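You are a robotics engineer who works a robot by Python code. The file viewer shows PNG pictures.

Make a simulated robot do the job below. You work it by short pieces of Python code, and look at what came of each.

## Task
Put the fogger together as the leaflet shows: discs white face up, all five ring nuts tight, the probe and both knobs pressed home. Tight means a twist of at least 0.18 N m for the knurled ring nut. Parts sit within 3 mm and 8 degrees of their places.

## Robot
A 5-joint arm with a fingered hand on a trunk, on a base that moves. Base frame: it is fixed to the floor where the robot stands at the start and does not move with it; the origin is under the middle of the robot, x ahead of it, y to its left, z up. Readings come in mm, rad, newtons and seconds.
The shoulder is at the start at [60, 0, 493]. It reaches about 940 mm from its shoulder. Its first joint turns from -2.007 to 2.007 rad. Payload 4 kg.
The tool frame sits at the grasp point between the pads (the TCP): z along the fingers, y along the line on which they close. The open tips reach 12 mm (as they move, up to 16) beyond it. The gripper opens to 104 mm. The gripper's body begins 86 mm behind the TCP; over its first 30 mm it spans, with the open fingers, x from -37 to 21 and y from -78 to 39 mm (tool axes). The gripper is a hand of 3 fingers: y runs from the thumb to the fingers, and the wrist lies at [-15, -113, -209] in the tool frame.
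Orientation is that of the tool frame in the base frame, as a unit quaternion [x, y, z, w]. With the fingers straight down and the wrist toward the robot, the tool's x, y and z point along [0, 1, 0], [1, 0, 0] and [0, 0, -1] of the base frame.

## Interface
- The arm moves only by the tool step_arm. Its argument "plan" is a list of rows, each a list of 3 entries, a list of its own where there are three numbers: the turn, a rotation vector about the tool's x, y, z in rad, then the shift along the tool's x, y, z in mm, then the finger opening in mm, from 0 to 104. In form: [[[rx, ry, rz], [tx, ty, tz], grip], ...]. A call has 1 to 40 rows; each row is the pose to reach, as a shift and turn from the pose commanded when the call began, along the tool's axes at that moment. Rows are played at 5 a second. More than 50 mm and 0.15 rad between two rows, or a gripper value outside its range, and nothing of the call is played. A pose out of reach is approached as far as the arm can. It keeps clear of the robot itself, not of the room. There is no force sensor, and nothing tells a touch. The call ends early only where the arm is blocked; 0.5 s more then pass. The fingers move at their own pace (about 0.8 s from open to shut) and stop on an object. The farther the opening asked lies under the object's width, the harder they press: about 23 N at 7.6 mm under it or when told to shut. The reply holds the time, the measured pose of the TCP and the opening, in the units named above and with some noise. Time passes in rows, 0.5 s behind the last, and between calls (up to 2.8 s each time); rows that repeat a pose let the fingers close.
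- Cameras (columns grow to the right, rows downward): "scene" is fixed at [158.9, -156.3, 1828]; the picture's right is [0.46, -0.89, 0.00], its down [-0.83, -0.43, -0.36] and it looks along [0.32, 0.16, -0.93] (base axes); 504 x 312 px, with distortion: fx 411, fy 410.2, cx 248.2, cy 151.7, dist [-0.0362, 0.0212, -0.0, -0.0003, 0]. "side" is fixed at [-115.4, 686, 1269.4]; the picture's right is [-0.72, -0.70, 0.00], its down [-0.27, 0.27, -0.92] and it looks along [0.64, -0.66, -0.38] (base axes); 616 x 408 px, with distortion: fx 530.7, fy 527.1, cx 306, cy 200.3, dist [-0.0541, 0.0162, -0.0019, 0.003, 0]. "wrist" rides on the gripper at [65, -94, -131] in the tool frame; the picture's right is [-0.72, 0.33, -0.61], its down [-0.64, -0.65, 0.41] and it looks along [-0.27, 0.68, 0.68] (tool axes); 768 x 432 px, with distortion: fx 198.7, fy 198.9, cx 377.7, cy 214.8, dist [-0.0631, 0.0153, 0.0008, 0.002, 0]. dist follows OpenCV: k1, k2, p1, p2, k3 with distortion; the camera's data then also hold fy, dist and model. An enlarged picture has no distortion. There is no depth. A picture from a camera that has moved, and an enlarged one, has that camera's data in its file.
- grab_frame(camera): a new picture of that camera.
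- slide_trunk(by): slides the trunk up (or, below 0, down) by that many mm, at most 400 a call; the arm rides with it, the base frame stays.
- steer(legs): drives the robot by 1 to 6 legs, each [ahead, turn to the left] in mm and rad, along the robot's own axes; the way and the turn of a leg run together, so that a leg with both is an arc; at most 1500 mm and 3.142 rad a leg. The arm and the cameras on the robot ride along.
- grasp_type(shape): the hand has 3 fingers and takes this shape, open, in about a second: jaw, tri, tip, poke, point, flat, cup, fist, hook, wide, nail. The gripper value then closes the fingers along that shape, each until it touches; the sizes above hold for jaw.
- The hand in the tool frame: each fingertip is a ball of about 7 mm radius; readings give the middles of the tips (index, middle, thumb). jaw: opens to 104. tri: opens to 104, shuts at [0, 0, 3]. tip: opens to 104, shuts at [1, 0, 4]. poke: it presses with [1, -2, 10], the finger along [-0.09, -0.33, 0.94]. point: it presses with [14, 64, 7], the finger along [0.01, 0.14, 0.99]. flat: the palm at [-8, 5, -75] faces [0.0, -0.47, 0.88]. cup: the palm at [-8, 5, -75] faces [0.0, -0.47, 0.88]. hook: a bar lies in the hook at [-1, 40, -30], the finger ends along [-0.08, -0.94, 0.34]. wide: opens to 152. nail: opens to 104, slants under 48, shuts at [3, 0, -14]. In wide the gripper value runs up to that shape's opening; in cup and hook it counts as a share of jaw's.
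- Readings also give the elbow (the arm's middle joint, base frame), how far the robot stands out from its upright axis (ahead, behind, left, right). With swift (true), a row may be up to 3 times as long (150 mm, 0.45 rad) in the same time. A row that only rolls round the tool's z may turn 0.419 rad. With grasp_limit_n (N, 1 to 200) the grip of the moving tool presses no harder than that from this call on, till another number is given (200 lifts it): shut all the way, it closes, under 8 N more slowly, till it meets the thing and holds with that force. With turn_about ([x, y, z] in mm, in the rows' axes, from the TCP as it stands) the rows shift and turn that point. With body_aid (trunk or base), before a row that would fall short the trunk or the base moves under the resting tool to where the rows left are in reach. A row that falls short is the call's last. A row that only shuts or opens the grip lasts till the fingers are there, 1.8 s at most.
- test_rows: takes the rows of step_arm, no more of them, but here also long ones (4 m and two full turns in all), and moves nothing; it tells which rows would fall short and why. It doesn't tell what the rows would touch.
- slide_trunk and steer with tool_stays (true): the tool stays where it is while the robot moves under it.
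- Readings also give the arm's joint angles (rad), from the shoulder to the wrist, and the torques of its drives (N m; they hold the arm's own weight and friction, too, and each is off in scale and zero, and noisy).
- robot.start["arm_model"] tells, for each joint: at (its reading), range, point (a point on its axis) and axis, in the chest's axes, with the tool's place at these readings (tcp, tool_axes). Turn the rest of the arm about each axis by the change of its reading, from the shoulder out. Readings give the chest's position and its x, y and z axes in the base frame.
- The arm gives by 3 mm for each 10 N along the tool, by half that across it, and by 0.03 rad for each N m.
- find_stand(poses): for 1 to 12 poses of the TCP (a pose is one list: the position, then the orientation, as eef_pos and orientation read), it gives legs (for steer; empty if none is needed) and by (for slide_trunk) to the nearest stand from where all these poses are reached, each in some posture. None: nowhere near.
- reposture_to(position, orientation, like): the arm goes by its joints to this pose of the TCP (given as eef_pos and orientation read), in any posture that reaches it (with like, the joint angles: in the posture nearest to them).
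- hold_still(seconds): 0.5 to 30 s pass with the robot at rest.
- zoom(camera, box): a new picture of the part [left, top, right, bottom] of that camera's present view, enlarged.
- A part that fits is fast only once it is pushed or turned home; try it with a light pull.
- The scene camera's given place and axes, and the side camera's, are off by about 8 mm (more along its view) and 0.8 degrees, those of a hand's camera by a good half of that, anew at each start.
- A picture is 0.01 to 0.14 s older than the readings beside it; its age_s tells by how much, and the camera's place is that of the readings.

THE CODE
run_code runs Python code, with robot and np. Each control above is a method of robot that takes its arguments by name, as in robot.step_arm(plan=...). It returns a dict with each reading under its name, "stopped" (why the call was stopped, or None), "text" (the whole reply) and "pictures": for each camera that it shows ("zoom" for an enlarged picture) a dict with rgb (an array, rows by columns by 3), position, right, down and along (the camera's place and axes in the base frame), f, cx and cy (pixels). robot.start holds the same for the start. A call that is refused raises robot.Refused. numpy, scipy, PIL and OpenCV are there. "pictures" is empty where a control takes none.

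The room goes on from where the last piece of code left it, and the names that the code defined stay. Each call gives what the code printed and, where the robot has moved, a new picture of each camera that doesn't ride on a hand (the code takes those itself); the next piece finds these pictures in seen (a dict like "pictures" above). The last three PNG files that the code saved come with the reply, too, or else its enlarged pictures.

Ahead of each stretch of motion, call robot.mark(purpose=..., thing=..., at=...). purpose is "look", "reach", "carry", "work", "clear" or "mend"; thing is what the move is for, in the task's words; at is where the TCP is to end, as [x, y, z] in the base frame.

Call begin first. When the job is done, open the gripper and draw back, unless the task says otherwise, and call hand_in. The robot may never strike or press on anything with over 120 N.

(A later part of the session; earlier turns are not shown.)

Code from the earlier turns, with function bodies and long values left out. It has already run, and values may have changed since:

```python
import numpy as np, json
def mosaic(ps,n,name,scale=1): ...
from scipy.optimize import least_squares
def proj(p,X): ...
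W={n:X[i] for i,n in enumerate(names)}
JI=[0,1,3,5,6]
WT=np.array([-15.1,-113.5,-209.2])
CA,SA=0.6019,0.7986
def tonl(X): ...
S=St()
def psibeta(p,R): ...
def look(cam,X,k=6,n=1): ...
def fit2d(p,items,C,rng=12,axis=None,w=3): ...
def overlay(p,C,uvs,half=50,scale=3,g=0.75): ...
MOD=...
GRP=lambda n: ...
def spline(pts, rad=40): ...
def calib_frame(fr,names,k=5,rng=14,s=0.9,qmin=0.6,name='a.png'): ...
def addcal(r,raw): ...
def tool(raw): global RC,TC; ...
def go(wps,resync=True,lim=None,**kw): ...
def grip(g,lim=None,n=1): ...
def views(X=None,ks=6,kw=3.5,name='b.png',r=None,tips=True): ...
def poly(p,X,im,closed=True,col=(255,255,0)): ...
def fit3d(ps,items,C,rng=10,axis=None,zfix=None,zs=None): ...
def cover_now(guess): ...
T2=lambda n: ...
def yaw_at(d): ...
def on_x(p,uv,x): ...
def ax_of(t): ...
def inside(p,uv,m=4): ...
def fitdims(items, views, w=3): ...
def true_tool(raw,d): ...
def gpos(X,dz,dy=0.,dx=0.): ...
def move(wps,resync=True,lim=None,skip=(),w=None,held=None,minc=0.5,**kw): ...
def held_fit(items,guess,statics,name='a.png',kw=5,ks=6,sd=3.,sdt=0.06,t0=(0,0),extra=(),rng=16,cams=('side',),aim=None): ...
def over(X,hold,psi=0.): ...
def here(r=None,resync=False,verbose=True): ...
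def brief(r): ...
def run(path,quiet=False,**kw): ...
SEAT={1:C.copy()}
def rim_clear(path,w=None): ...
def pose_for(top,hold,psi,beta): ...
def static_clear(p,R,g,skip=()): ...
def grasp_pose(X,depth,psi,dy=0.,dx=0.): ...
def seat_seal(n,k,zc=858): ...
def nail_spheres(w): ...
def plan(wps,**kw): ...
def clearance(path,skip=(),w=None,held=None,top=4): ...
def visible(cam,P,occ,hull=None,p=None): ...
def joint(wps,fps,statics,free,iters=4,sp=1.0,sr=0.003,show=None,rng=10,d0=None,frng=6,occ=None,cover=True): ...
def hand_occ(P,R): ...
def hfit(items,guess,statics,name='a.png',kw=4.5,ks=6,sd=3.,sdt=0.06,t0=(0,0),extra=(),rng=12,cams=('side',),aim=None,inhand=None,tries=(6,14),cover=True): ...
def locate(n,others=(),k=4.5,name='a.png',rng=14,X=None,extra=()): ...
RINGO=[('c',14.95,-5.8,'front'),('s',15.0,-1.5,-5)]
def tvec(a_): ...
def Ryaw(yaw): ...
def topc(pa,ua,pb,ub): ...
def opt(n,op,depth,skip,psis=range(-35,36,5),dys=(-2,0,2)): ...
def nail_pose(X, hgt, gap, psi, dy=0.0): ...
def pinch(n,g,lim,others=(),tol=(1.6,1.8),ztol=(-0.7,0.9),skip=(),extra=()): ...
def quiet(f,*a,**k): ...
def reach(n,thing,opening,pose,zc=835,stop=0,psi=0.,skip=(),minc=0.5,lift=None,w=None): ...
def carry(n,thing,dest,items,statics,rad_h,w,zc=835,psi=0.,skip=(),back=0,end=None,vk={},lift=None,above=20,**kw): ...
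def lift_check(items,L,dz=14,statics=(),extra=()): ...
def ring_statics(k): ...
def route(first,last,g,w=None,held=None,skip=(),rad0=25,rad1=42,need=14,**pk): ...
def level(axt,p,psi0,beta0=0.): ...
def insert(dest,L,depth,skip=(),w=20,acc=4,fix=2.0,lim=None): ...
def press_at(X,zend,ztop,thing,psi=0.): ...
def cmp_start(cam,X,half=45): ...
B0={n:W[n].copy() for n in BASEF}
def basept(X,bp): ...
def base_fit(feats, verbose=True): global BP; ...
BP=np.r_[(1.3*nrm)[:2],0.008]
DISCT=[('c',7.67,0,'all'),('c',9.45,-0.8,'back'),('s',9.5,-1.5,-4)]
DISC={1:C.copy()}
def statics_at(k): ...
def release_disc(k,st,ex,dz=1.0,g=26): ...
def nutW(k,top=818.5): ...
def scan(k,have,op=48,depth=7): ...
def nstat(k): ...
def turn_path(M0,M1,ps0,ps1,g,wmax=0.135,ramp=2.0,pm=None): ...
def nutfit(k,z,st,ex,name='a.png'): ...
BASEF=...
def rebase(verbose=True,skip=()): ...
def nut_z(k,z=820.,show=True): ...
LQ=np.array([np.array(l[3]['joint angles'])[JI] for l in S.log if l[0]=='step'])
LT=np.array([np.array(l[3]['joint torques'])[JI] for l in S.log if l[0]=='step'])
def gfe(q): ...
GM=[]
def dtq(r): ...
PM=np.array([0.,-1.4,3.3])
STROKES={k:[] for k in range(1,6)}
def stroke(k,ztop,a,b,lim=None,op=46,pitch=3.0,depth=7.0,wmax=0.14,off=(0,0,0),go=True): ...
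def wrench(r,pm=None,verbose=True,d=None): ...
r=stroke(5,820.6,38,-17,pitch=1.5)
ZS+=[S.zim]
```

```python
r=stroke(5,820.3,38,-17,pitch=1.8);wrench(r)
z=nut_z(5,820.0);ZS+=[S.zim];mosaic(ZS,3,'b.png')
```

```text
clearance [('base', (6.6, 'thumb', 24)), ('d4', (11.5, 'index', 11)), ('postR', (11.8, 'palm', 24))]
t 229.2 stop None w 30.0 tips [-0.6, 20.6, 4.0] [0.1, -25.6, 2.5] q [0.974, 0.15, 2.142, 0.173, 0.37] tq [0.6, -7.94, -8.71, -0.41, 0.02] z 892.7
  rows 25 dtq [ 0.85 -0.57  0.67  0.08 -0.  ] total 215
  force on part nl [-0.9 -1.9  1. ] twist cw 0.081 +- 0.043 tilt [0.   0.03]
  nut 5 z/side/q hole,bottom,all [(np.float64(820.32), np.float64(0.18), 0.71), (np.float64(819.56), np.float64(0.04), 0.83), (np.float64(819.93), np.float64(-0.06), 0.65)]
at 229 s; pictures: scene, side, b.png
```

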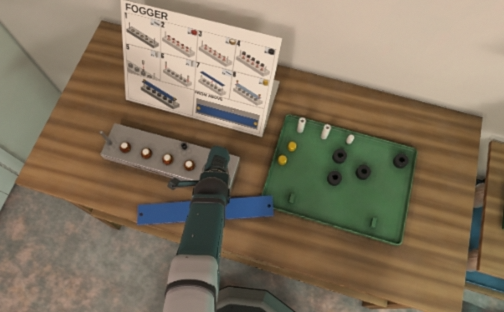

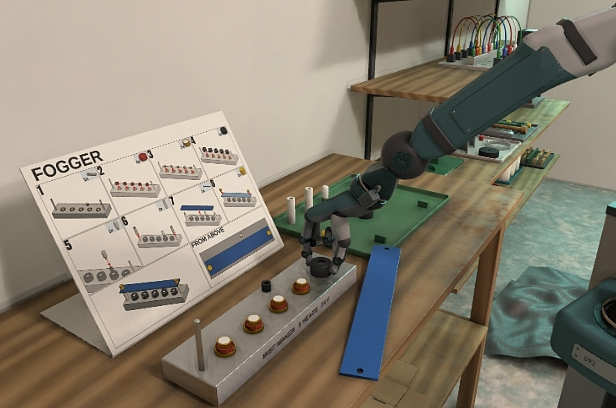

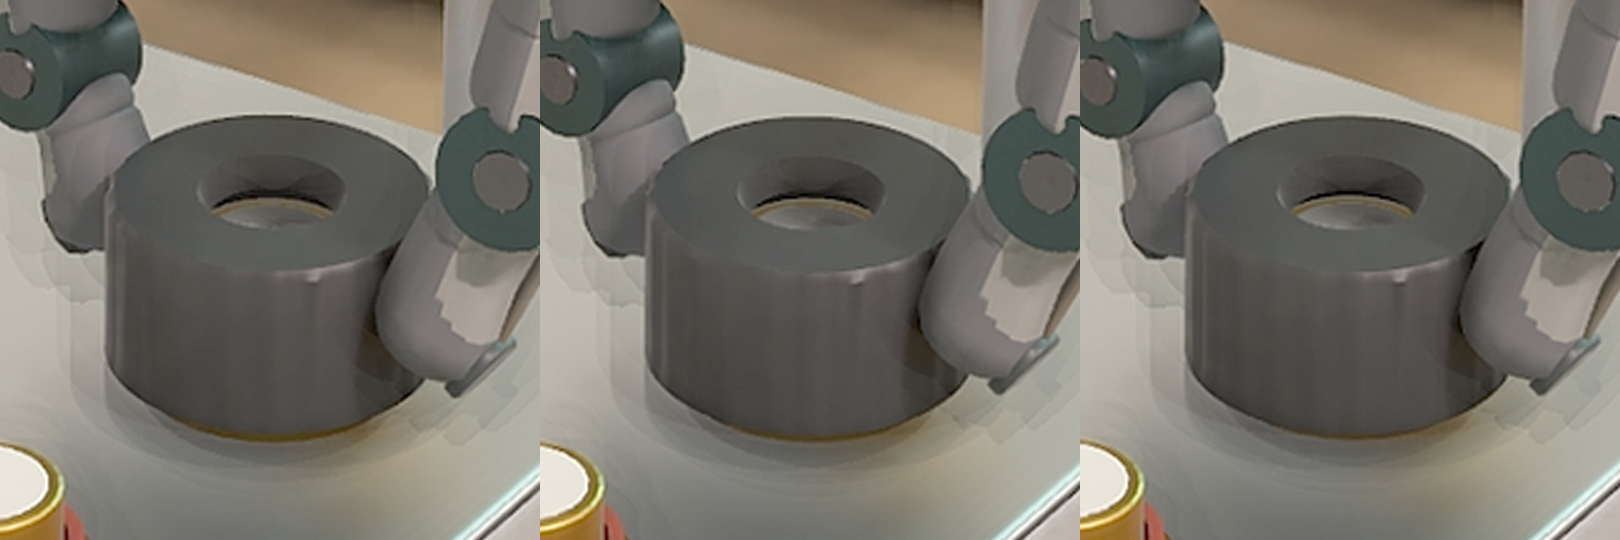

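```python
def spin(k,a,b,n,lim=None,**kw):
    for i in range(n):
        z0=np.mean([S.nz[0][0]-0.17,S.nz[2][0]+0.17]);r=stroke(k,z0,a,b,pitch=1.8,lim=lim,**kw);x=wrench(r)
        nut_z(k,z0-0.3);ZS.append(S.zim);z1=np.mean([S.nz[0][0]-0.17,S.nz[2][0]+0.17]);print('  sank %.2f of %.2f'%(z0-z1,(a-b)/360*1.75))
        if z0-z1<0.6*(a-b)/360*1.75 or x[3]>0.15: break
    mosaic(ZS[-6:],3,'b.png')
spin(5,38,-17,3)
```

```text
clearance [('base', (6.4, 'thumb', 23)), ('d4', (11.5, 'index', 11)), ('postR', (11.6, 'palm', 24))]
t 236.6 stop None w 31.1 tips [0.2, 22.2, 4.2] [0.2, -25.2, 3.6] q [0.974, 0.152, 2.142, 0.173, 0.372] tq [-0.65, -7.5, -9.92, -0.56, 0.09] z 892.7
  rows 25 dtq [-0.4  -0.12 -0.55 -0.07  0.07] total 270
  force on part nl [0.  0.9 0.4] twist cw 0.032 +- 0.043 tilt [-0.   -0.02]
  nut 5 z/side/q hole,bottom,all [(np.float64(820.03), np.float64(0.19), 0.69), (np.float64(819.4), np.float64(0.02), 0.96), (np.float64(819.7), np.float64(-0.12), 0.66)]
  sank 0.26 of 0.27
  clearance [('base', (6.1, 'thumb', 22)), ('postR', (11.3, 'palm', 24)), ('d4', (11.4, 'index', 11))]
t 243.5 stop None w 32.5 tips [-0.4, 20.6, 3.4] [-0.4, -25.6, 2.6] q [0.974, 0.152, 2.142, 0.171, 0.37] tq [1.38, -7.7, -9.11, -0.46, 0.01] z 892.7
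  rows 25 dtq [ 1.63 -0.32  0.26  0.03 -0.01] total 325
  force on part nl [ 0.1 -3.1  0.6] twist cw 0.110 +- 0.043 tilt [0.   0.02]
  nut 5 z/side/q hole,bottom,all [(np.float64(819.82), np.float64(0.26), 0.77), (np.float64(819.34), np.float64(0.06), 0.96), (np.float64(819.52), np.float64(-0.06), 0.75)]
  sank 0.19 of 0.27
  clearance [('base', (5.9, 'thumb', 22)), ('postR', (11.1, 'palm', 24)), ('d4', (11.4, 'index', 12))]
t 250.7 stop None w 32.9 tips [0.2, 22.0, 4.2] [0.1, -24.2, 3.0] q [0.972, 0.152, 2.143, 0.168, 0.372] tq [-0.09, -7.78, -9.6, -0.45, 0.06] z 892.7
  rows 25 dtq [ 0.16 -0.4  -0.23  0.04  0.04] total 380
  force on part nl [-0.7 -0.4  1. ] twist cw 0.054 +- 0.043 tilt [-0.   -0.01]
  nut 5 z/side/q hole,bottom,all [(np.float64(819.48), np.float64(0.24), 0.85), (np.float64(818.97), np.float64(0.02), 0.96), (np.float64(819.18), np.float64(-0.07), 0.71)]
  sank 0.34 of 0.27
at 251 s; pictures: scene, side, b.png
```

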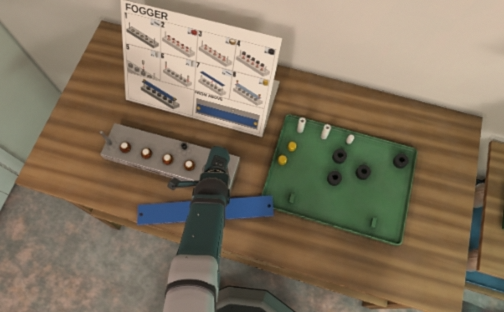

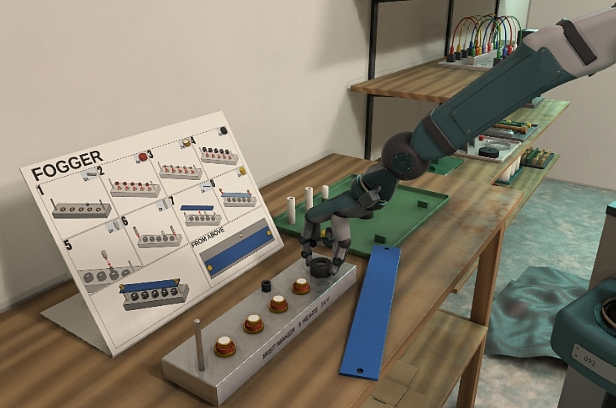

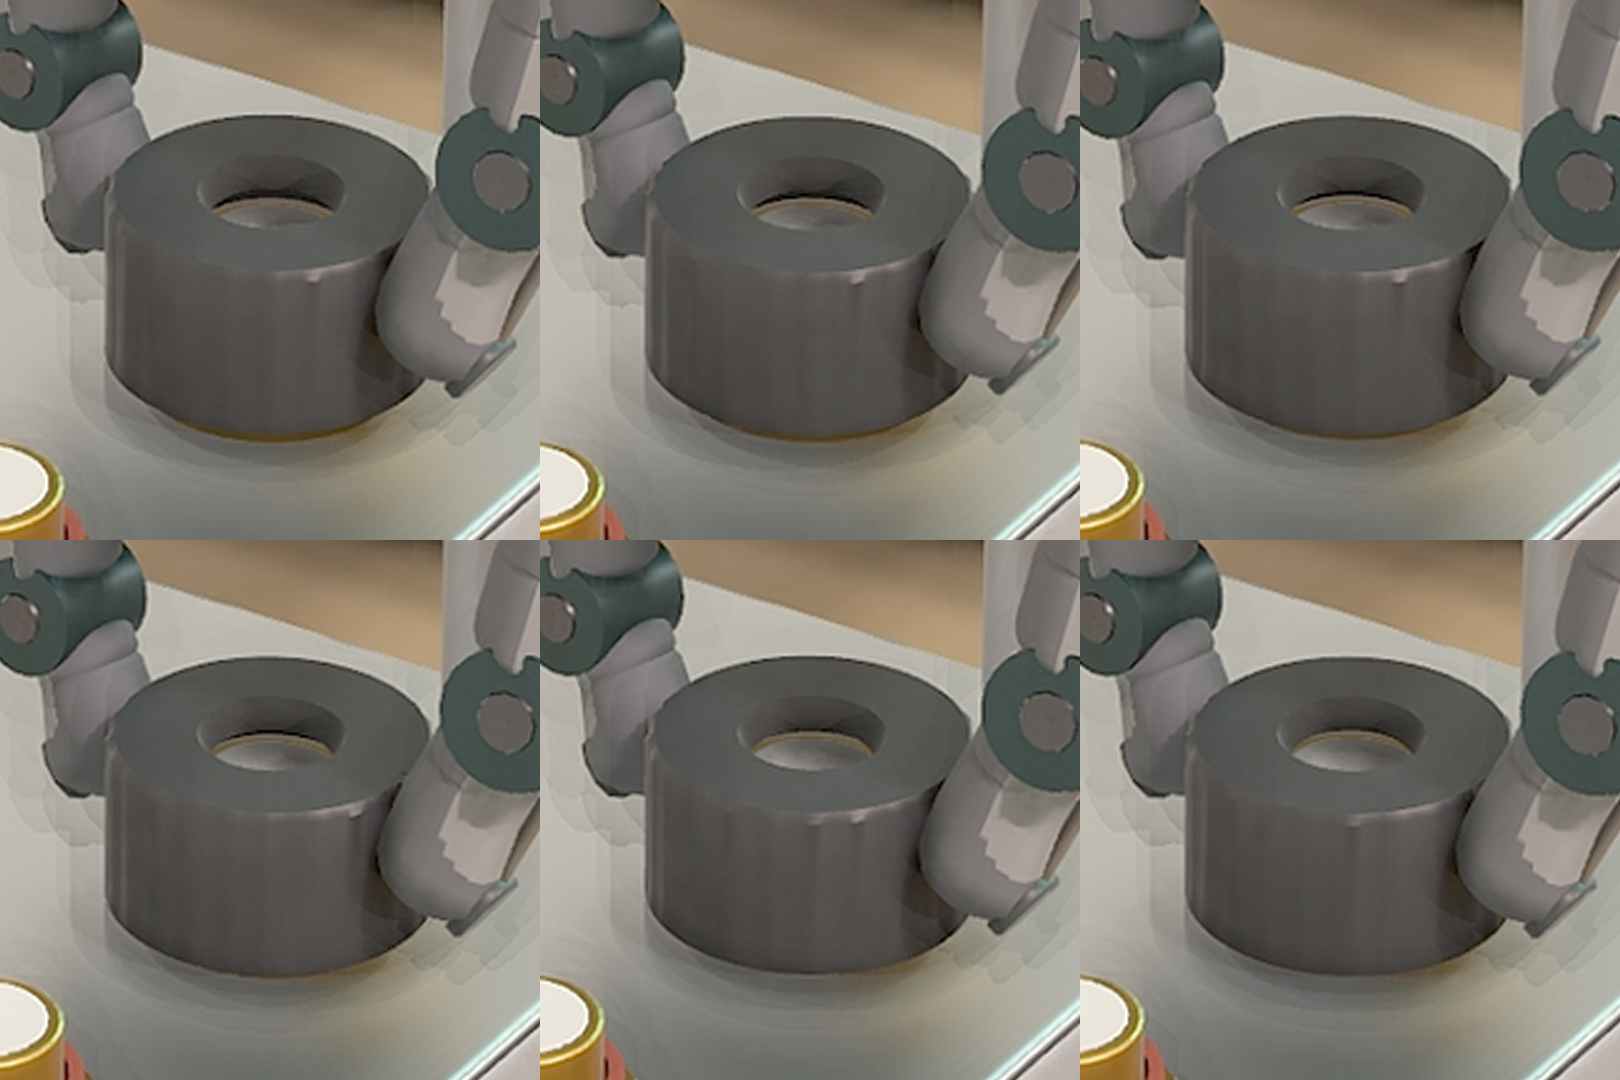

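```python
spin(5,38,-17,2)
```

```text
clearance [('base', (5.6, 'thumb', 21)), ('postR', (10.8, 'palm', 24)), ('d4', (11.3, 'index', 11))]
t 257.9 stop None w 31.9 tips [0.0, 20.8, 3.7] [-0.1, -25.7, 3.0] q [0.974, 0.154, 2.14, 0.173, 0.368] tq [-0.48, -7.75, -8.63, -0.41, 0.05] z 892.7
  rows 25 dtq [-0.23 -0.35  0.74  0.08  0.03] total 435
  force on part nl [-1.1  0.2  0.5] twist cw 0.041 +- 0.043 tilt [0.   0.03]
  nut 5 z/side/q hole,bottom,all [(np.float64(819.31), np.float64(0.14), 0.85), (np.float64(818.71), np.float64(0.02), 1.0), (np.float64(818.96), np.float64(-0.07), 0.73)]
  sank 0.19 of 0.27
  clearance [('base', (5.4, 'thumb', 21)), ('postR', (10.6, 'palm', 24)), ('s4', (11.3, 'index', 11))]
t 265.2 stop None w 30.4 tips [-0.7, 21.2, 4.2] [-1.4, -25.3, 2.8] q [0.972, 0.152, 2.143, 0.166, 0.372] tq [0.44, -7.73, -8.87, -0.4, 0.02] z 892.7
  rows 25 dtq [ 0.69 -0.35  0.5   0.09 -0.  ] total 490
  force on part nl [-0.7 -1.5  0.6] twist cw 0.066 +- 0.043 tilt [0.   0.02]
  nut 5 z/side/q hole,bottom,all [(np.float64(818.94), np.float64(0.22), 0.88), (np.float64(818.41), np.float64(0.02), 0.96), (np.float64(818.7), np.float64(-0.11), 0.73)]
  sank 0.31 of 0.27
at 265 s; pictures: scene, side, b.png
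```

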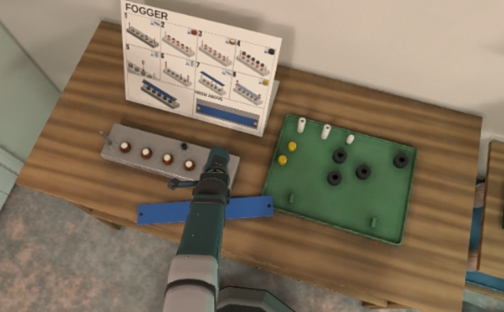

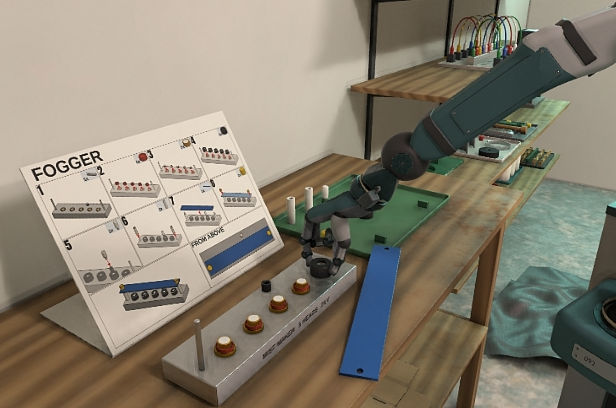

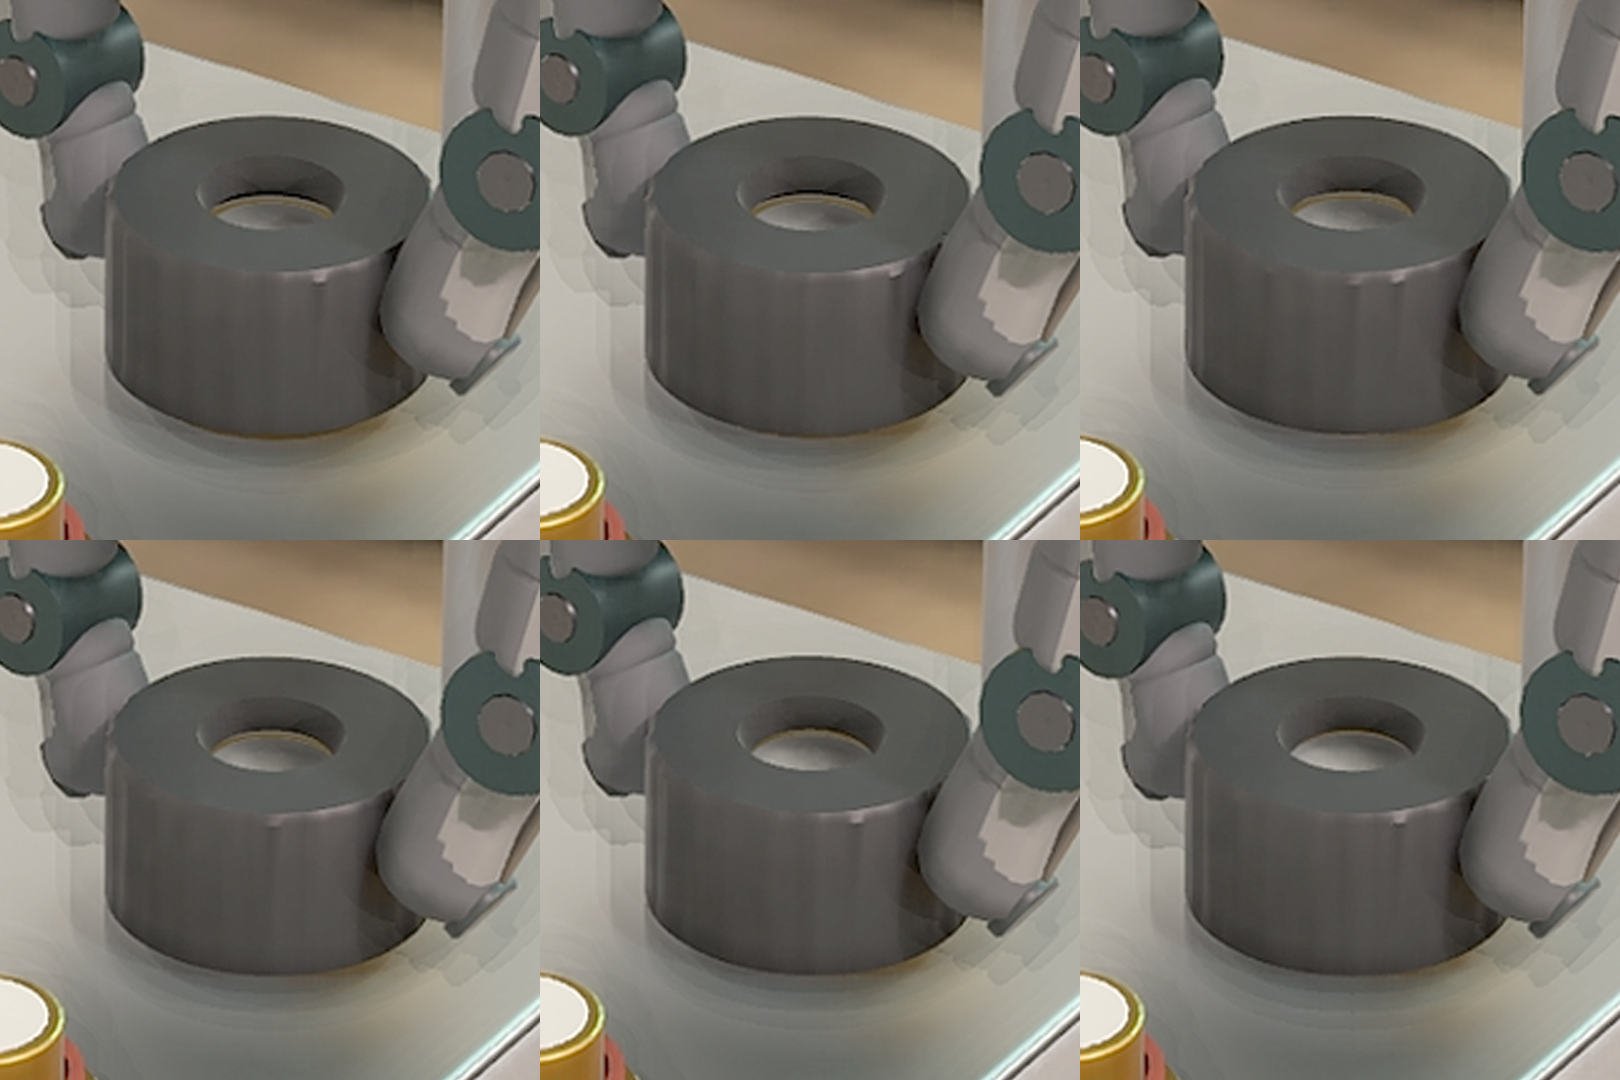

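```python
spin(5,38,-17,2)
```

```text
clearance [('base', (5.1, 'thumb', 23)), ('postR', (10.3, 'palm', 24)), ('s4', (11.1, 'index', 11))]
t 272.1 stop None w 30.8 tips [1.7, 20.7, 3.8] [-0.2, -25.5, 3.1] q [0.974, 0.155, 2.14, 0.173, 0.374] tq [-1.63, -7.75, -9.09, -0.54, 0.12] z 892.7
  rows 25 dtq [-1.38 -0.34  0.27 -0.05  0.1 ] total 545
  force on part nl [-1.   2.6  0.5] twist cw 0.019 +- 0.043 tilt [0.   0.02]
  nut 5 z/side/q hole,bottom,all [(np.float64(818.79), np.float64(0.2), 0.79), (np.float64(818.23), np.float64(0.0), 0.96), (np.float64(818.48), np.float64(-0.13), 0.73)]
  sank 0.19 of 0.27
  clearance [('base', (4.9, 'thumb', 21)), ('postR', (10.2, 'palm', 24)), ('s4', (11.0, 'index', 11))]
t 279.4 stop None w 31.3 tips [-0.5, 20.9, 3.6] [-1.1, -25.7, 3.7] q [0.974, 0.155, 2.14, 0.171, 0.372] tq [-0.21, -7.73, -9.32, -0.49, 0.06] z 892.7
  rows 25 dtq [ 0.04 -0.32  0.05  0.    0.04] total 600
  force on part nl [-0.4 -0.1  0.6] twist cw 0.048 +- 0.043 tilt [0.   0.01]
  nut 5 z/side/q hole,bottom,all [(np.float64(818.46), np.float64(0.2), 0.88), (np.float64(817.94), np.float64(0.02), 1.0), (np.float64(818.16), np.float64(-0.11), 0.74)]
  sank 0.33 of 0.27
at 279 s; pictures: scene, side, b.png
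```

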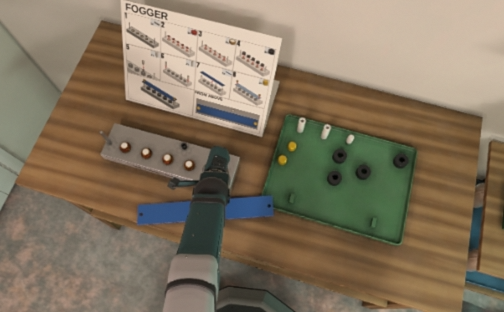

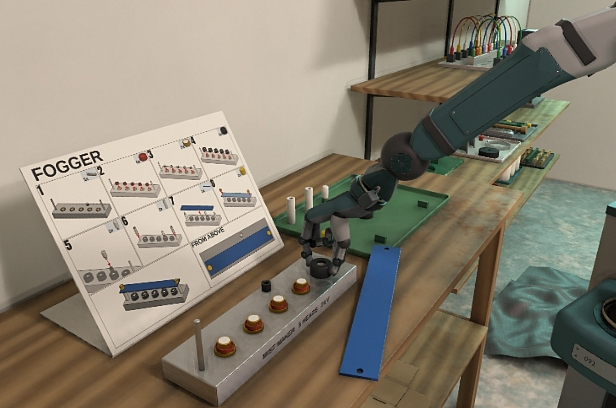

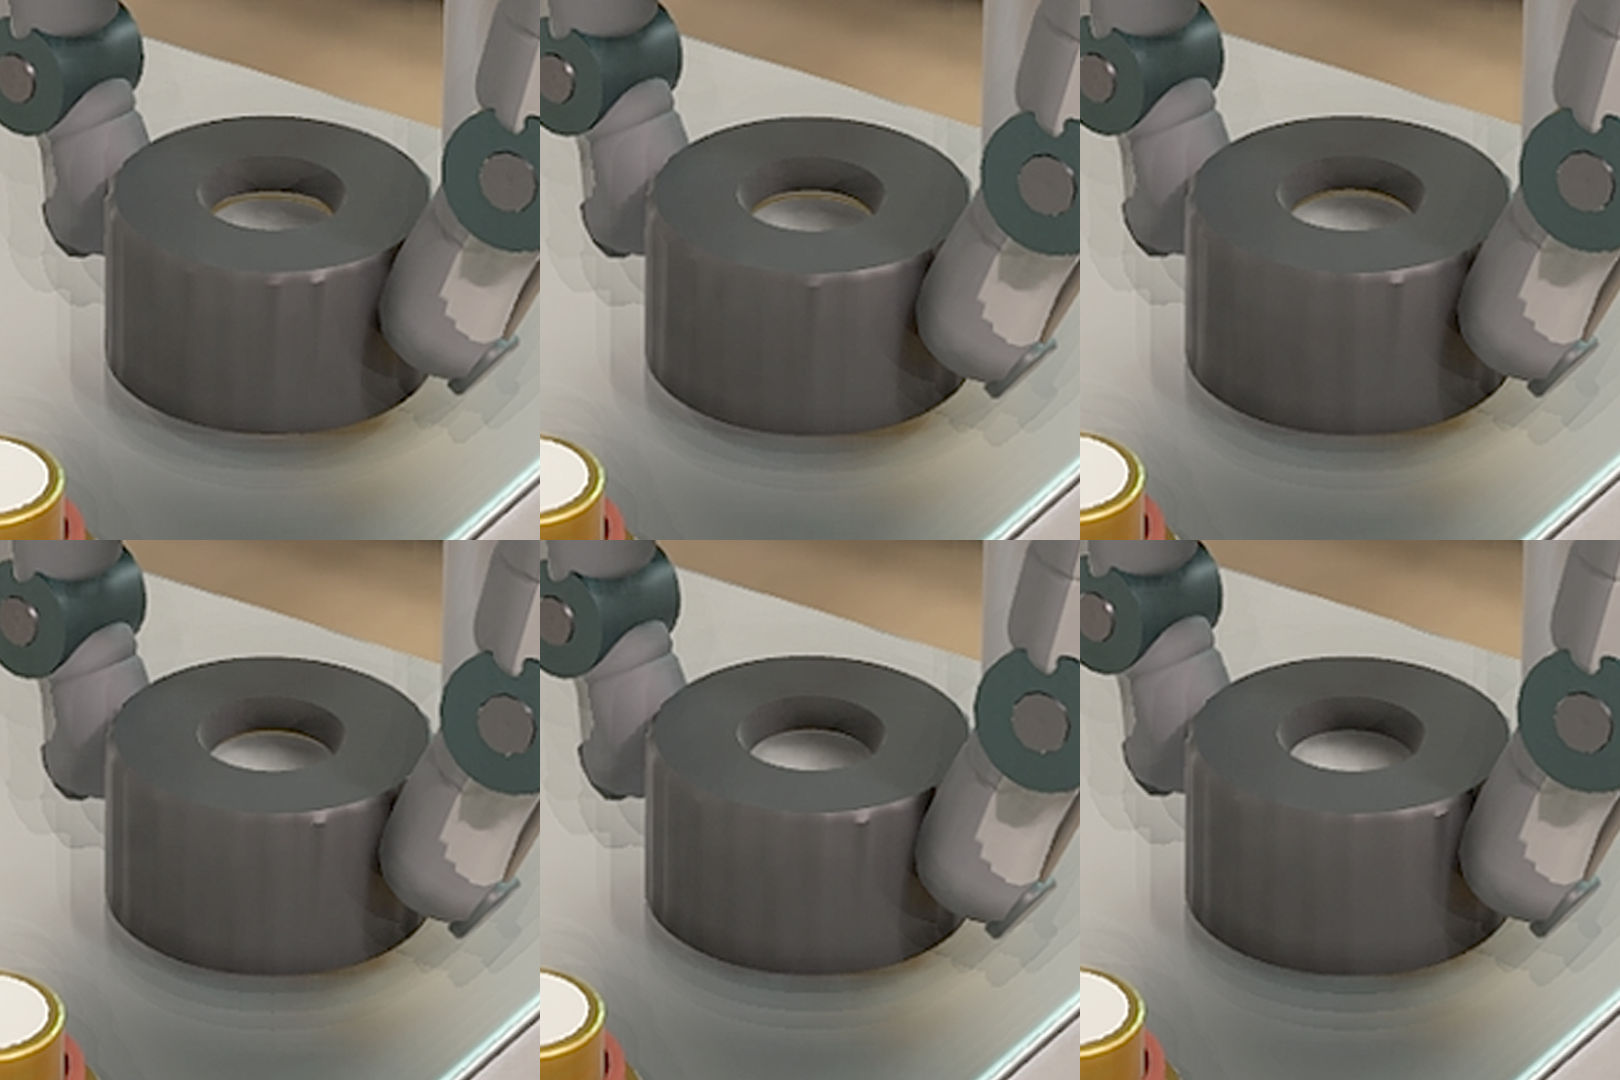

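```python
spin(5,38,-17,2)
```

```text
clearance [('base', (4.6, 'thumb', 24)), ('postR', (9.8, 'palm', 24)), ('s4', (10.8, 'index', 11))]
t 286.3 stop None w 31.3 tips [0.4, 21.1, 3.9] [0.1, -24.2, 3.0] q [0.972, 0.154, 2.149, 0.159, 0.375] tq [-0.13, -7.22, -10.34, -0.61, -0.01] z 892.7
  rows 25 dtq [ 0.12  0.16 -1.01 -0.12 -0.03] total 655
  force on part nl [ 1.  -0.1 -0. ] twist cw -0.066 +- 0.043 tilt [-0.   -0.04]
  nut 5 z/side/q hole,bottom,all [(np.float64(818.22), np.float64(0.16), 0.85), (np.float64(817.68), np.float64(0.02), 0.92), (np.float64(817.91), np.float64(-0.15), 0.73)]
  sank 0.24 of 0.27
  clearance [('base', (4.3, 'thumb', 22)), ('postR', (9.6, 'palm', 24)), ('s4', (10.7, 'index', 12))]
t 293.5 stop None w 30.4 tips [0.4, 21.1, 3.9] [0.1, -24.2, 3.0] q [0.972, 0.155, 2.143, 0.168, 0.374] tq [-0.08, -7.92, -9.7, -0.66, 0.06] z 892.7
  rows 25 dtq [ 0.17 -0.52 -0.35 -0.17  0.04] total 710
  force on part nl [ 0.3 -0.2  0.9] twist cw 0.033 +- 0.043 tilt [0.   0.01]
  nut 5 z/side/q hole,bottom,all [(np.float64(818.01), np.float64(0.15), 0.81), (np.float64(817.44), np.float64(-0.02), 0.96), (np.float64(817.67), np.float64(-0.12), 0.72)]
  sank 0.23 of 0.27
at 294 s; pictures: scene, side, b.png
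```

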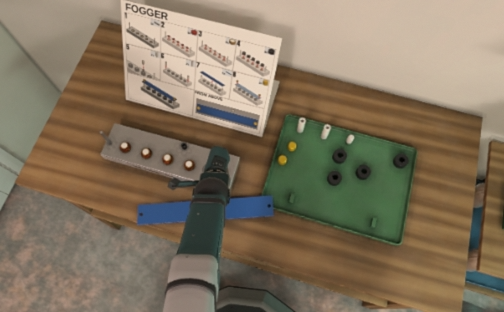

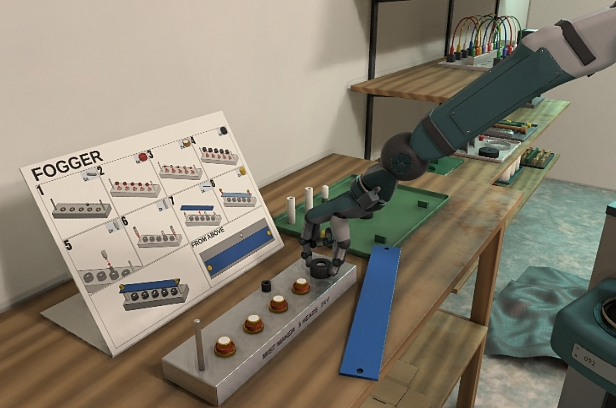

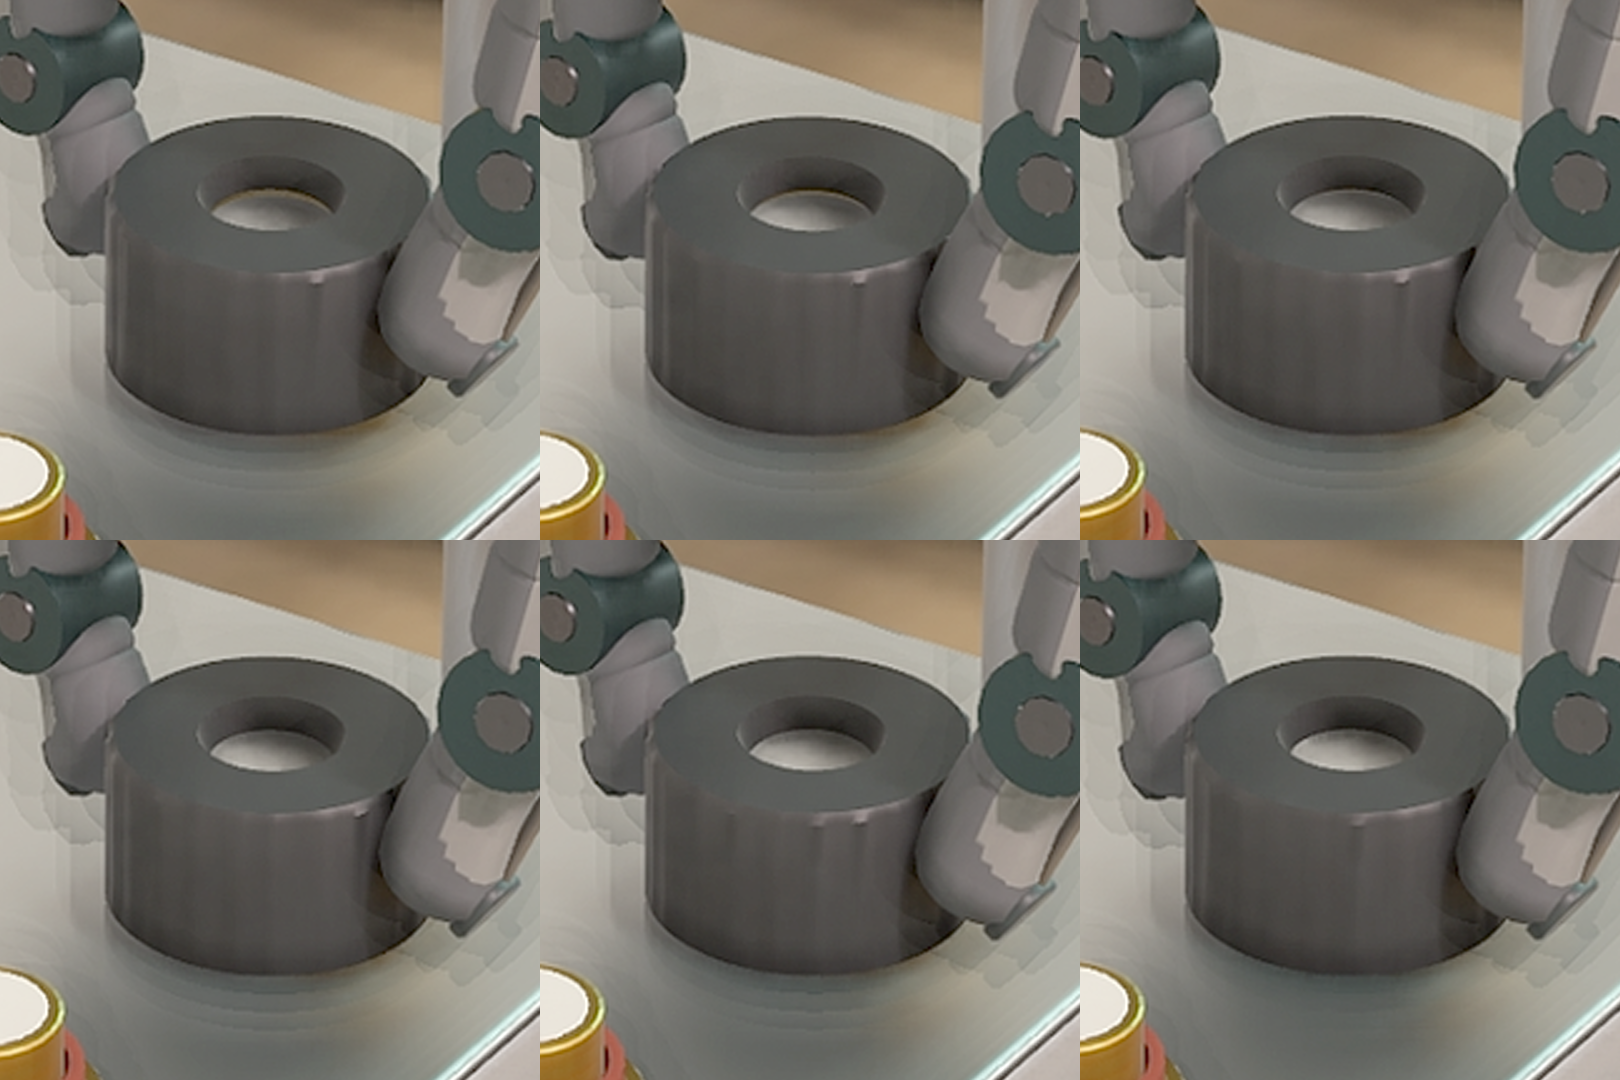

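```python
spin(5,38,-17,1)
```

```text
clearance [('base', (4.1, 'thumb', 21)), ('postR', (9.4, 'palm', 24)), ('s4', (10.6, 'index', 12))]
t 300.6 stop None w 31.3 tips [0.4, 21.1, 3.9] [0.1, -24.2, 3.0] q [0.974, 0.154, 2.147, 0.159, 0.368] tq [-0.45, -7.81, -9.8, -0.74, 0.03] z 892.7
  rows 25 dtq [-0.2  -0.42 -0.46 -0.25  0.01] total 765
  force on part nl [0.6 0.5 0.6] twist cw -0.039 +- 0.043 tilt [0.   0.01]
  nut 5 z/side/q hole,bottom,all [(np.float64(817.75), np.float64(0.2), 0.9), (np.float64(817.19), np.float64(0.02), 0.92), (np.float64(817.45), np.float64(-0.11), 0.75)]
  sank 0.24 of 0.27
at 301 s; pictures: scene, side, b.png
```

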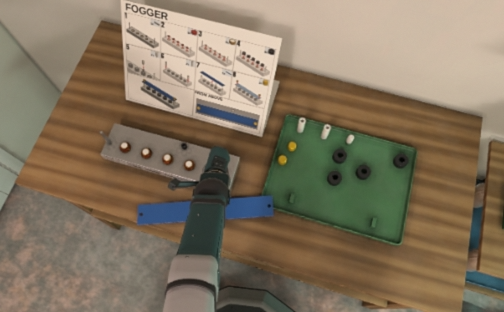

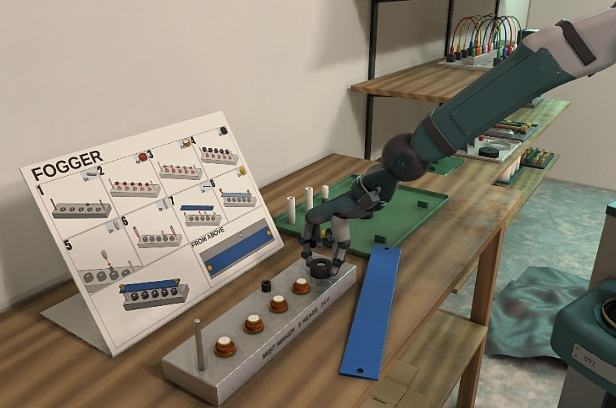

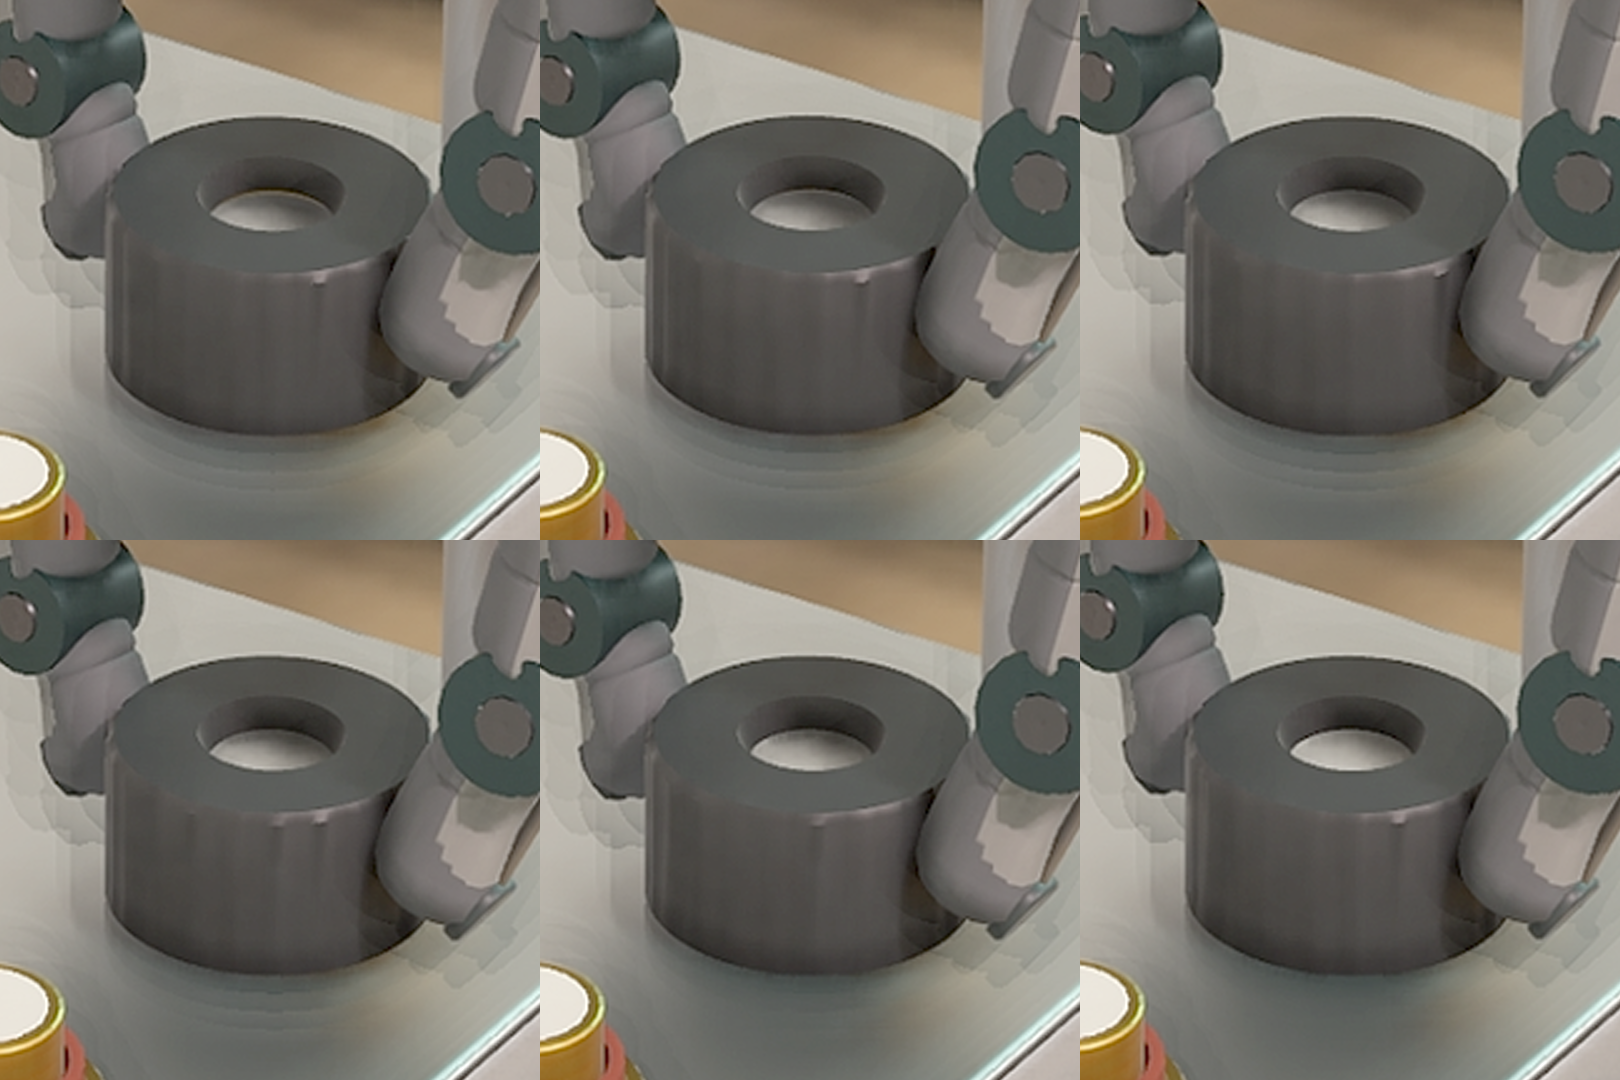

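```python
spin(5,38,-17,1)
```

```text
clearance [('base', (3.9, 'thumb', 24)), ('postR', (9.2, 'palm', 24)), ('s4', (10.4, 'index', 11))]
t 307.4 stop None w 31.3 tips [0.4, 21.1, 3.9] [0.1, -24.2, 3.0] q [0.972, 0.155, 2.149, 0.157, 0.368] tq [0.95, -7.8, -10.06, -0.67, 0.06] z 892.7
  rows 25 dtq [ 1.2  -0.41 -0.74 -0.18  0.04] total 820
  force on part nl [ 1.  -2.   0.9] twist cw 0.096 +- 0.043 tilt [-0.   -0.01]
  nut 5 z/side/q hole,bottom,all [(np.float64(817.46), np.float64(0.21), 0.94), (np.float64(816.96), np.float64(-0.01), 0.92), (np.float64(817.18), np.float64(-0.11), 0.74)]
  sank 0.28 of 0.27
at 307 s; pictures: scene, side, b.png
```

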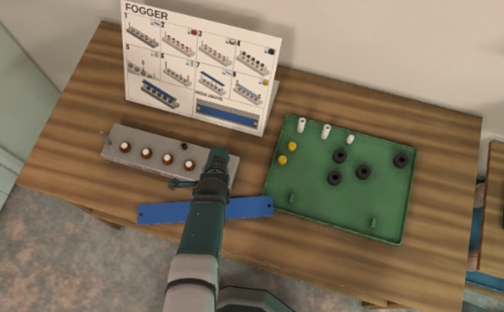

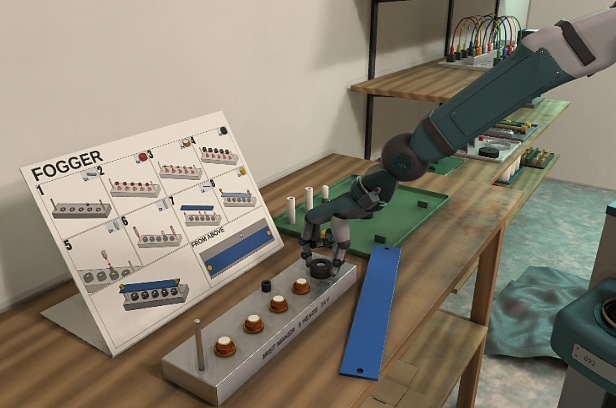

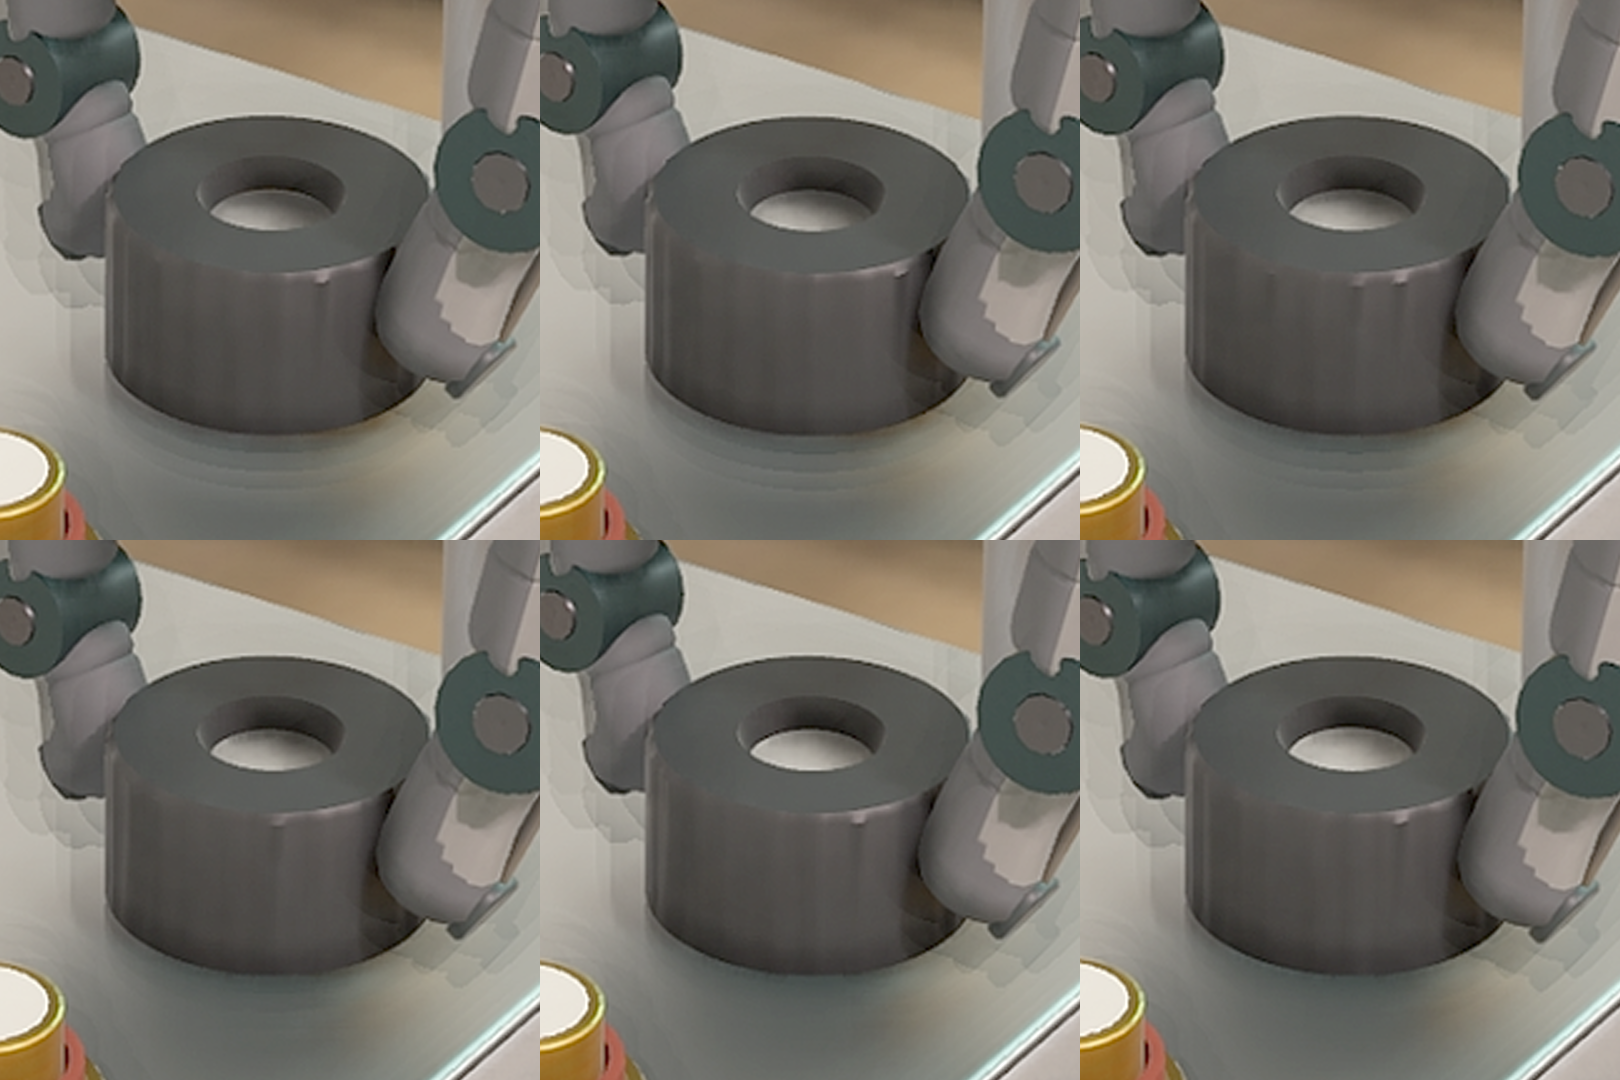

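```python
spin(5,38,-17,1,depth=6.5)
```

```text
clearance [('base', (3.9, 'thumb', 2)), ('postR', (9.2, 'palm', 0)), ('s4', (10.5, 'index', 11))]
t 315.1 stop None w 31.3 tips [-0.3, 20.7, 4.1] [0.1, -24.2, 3.0] q [0.972, 0.154, 2.147, 0.157, 0.372] tq [0.73, -7.67, -9.38, -0.42, 0.05] z 892.7
  rows 25 dtq [ 0.98 -0.28 -0.04  0.08  0.03] total 875
  force on part nl [-0.3 -1.9  0.7] twist cw 0.108 +- 0.043 tilt [-0. -0.]
  nut 5 z/side/q hole,bottom,all [(np.float64(817.34), np.float64(0.14), 0.81), (np.float64(816.83), np.float64(-0.0), 1.0), (np.float64(817.03), np.float64(-0.04), 0.76)]
  sank 0.13 of 0.27
at 315 s; pictures: scene, side, b.png
```

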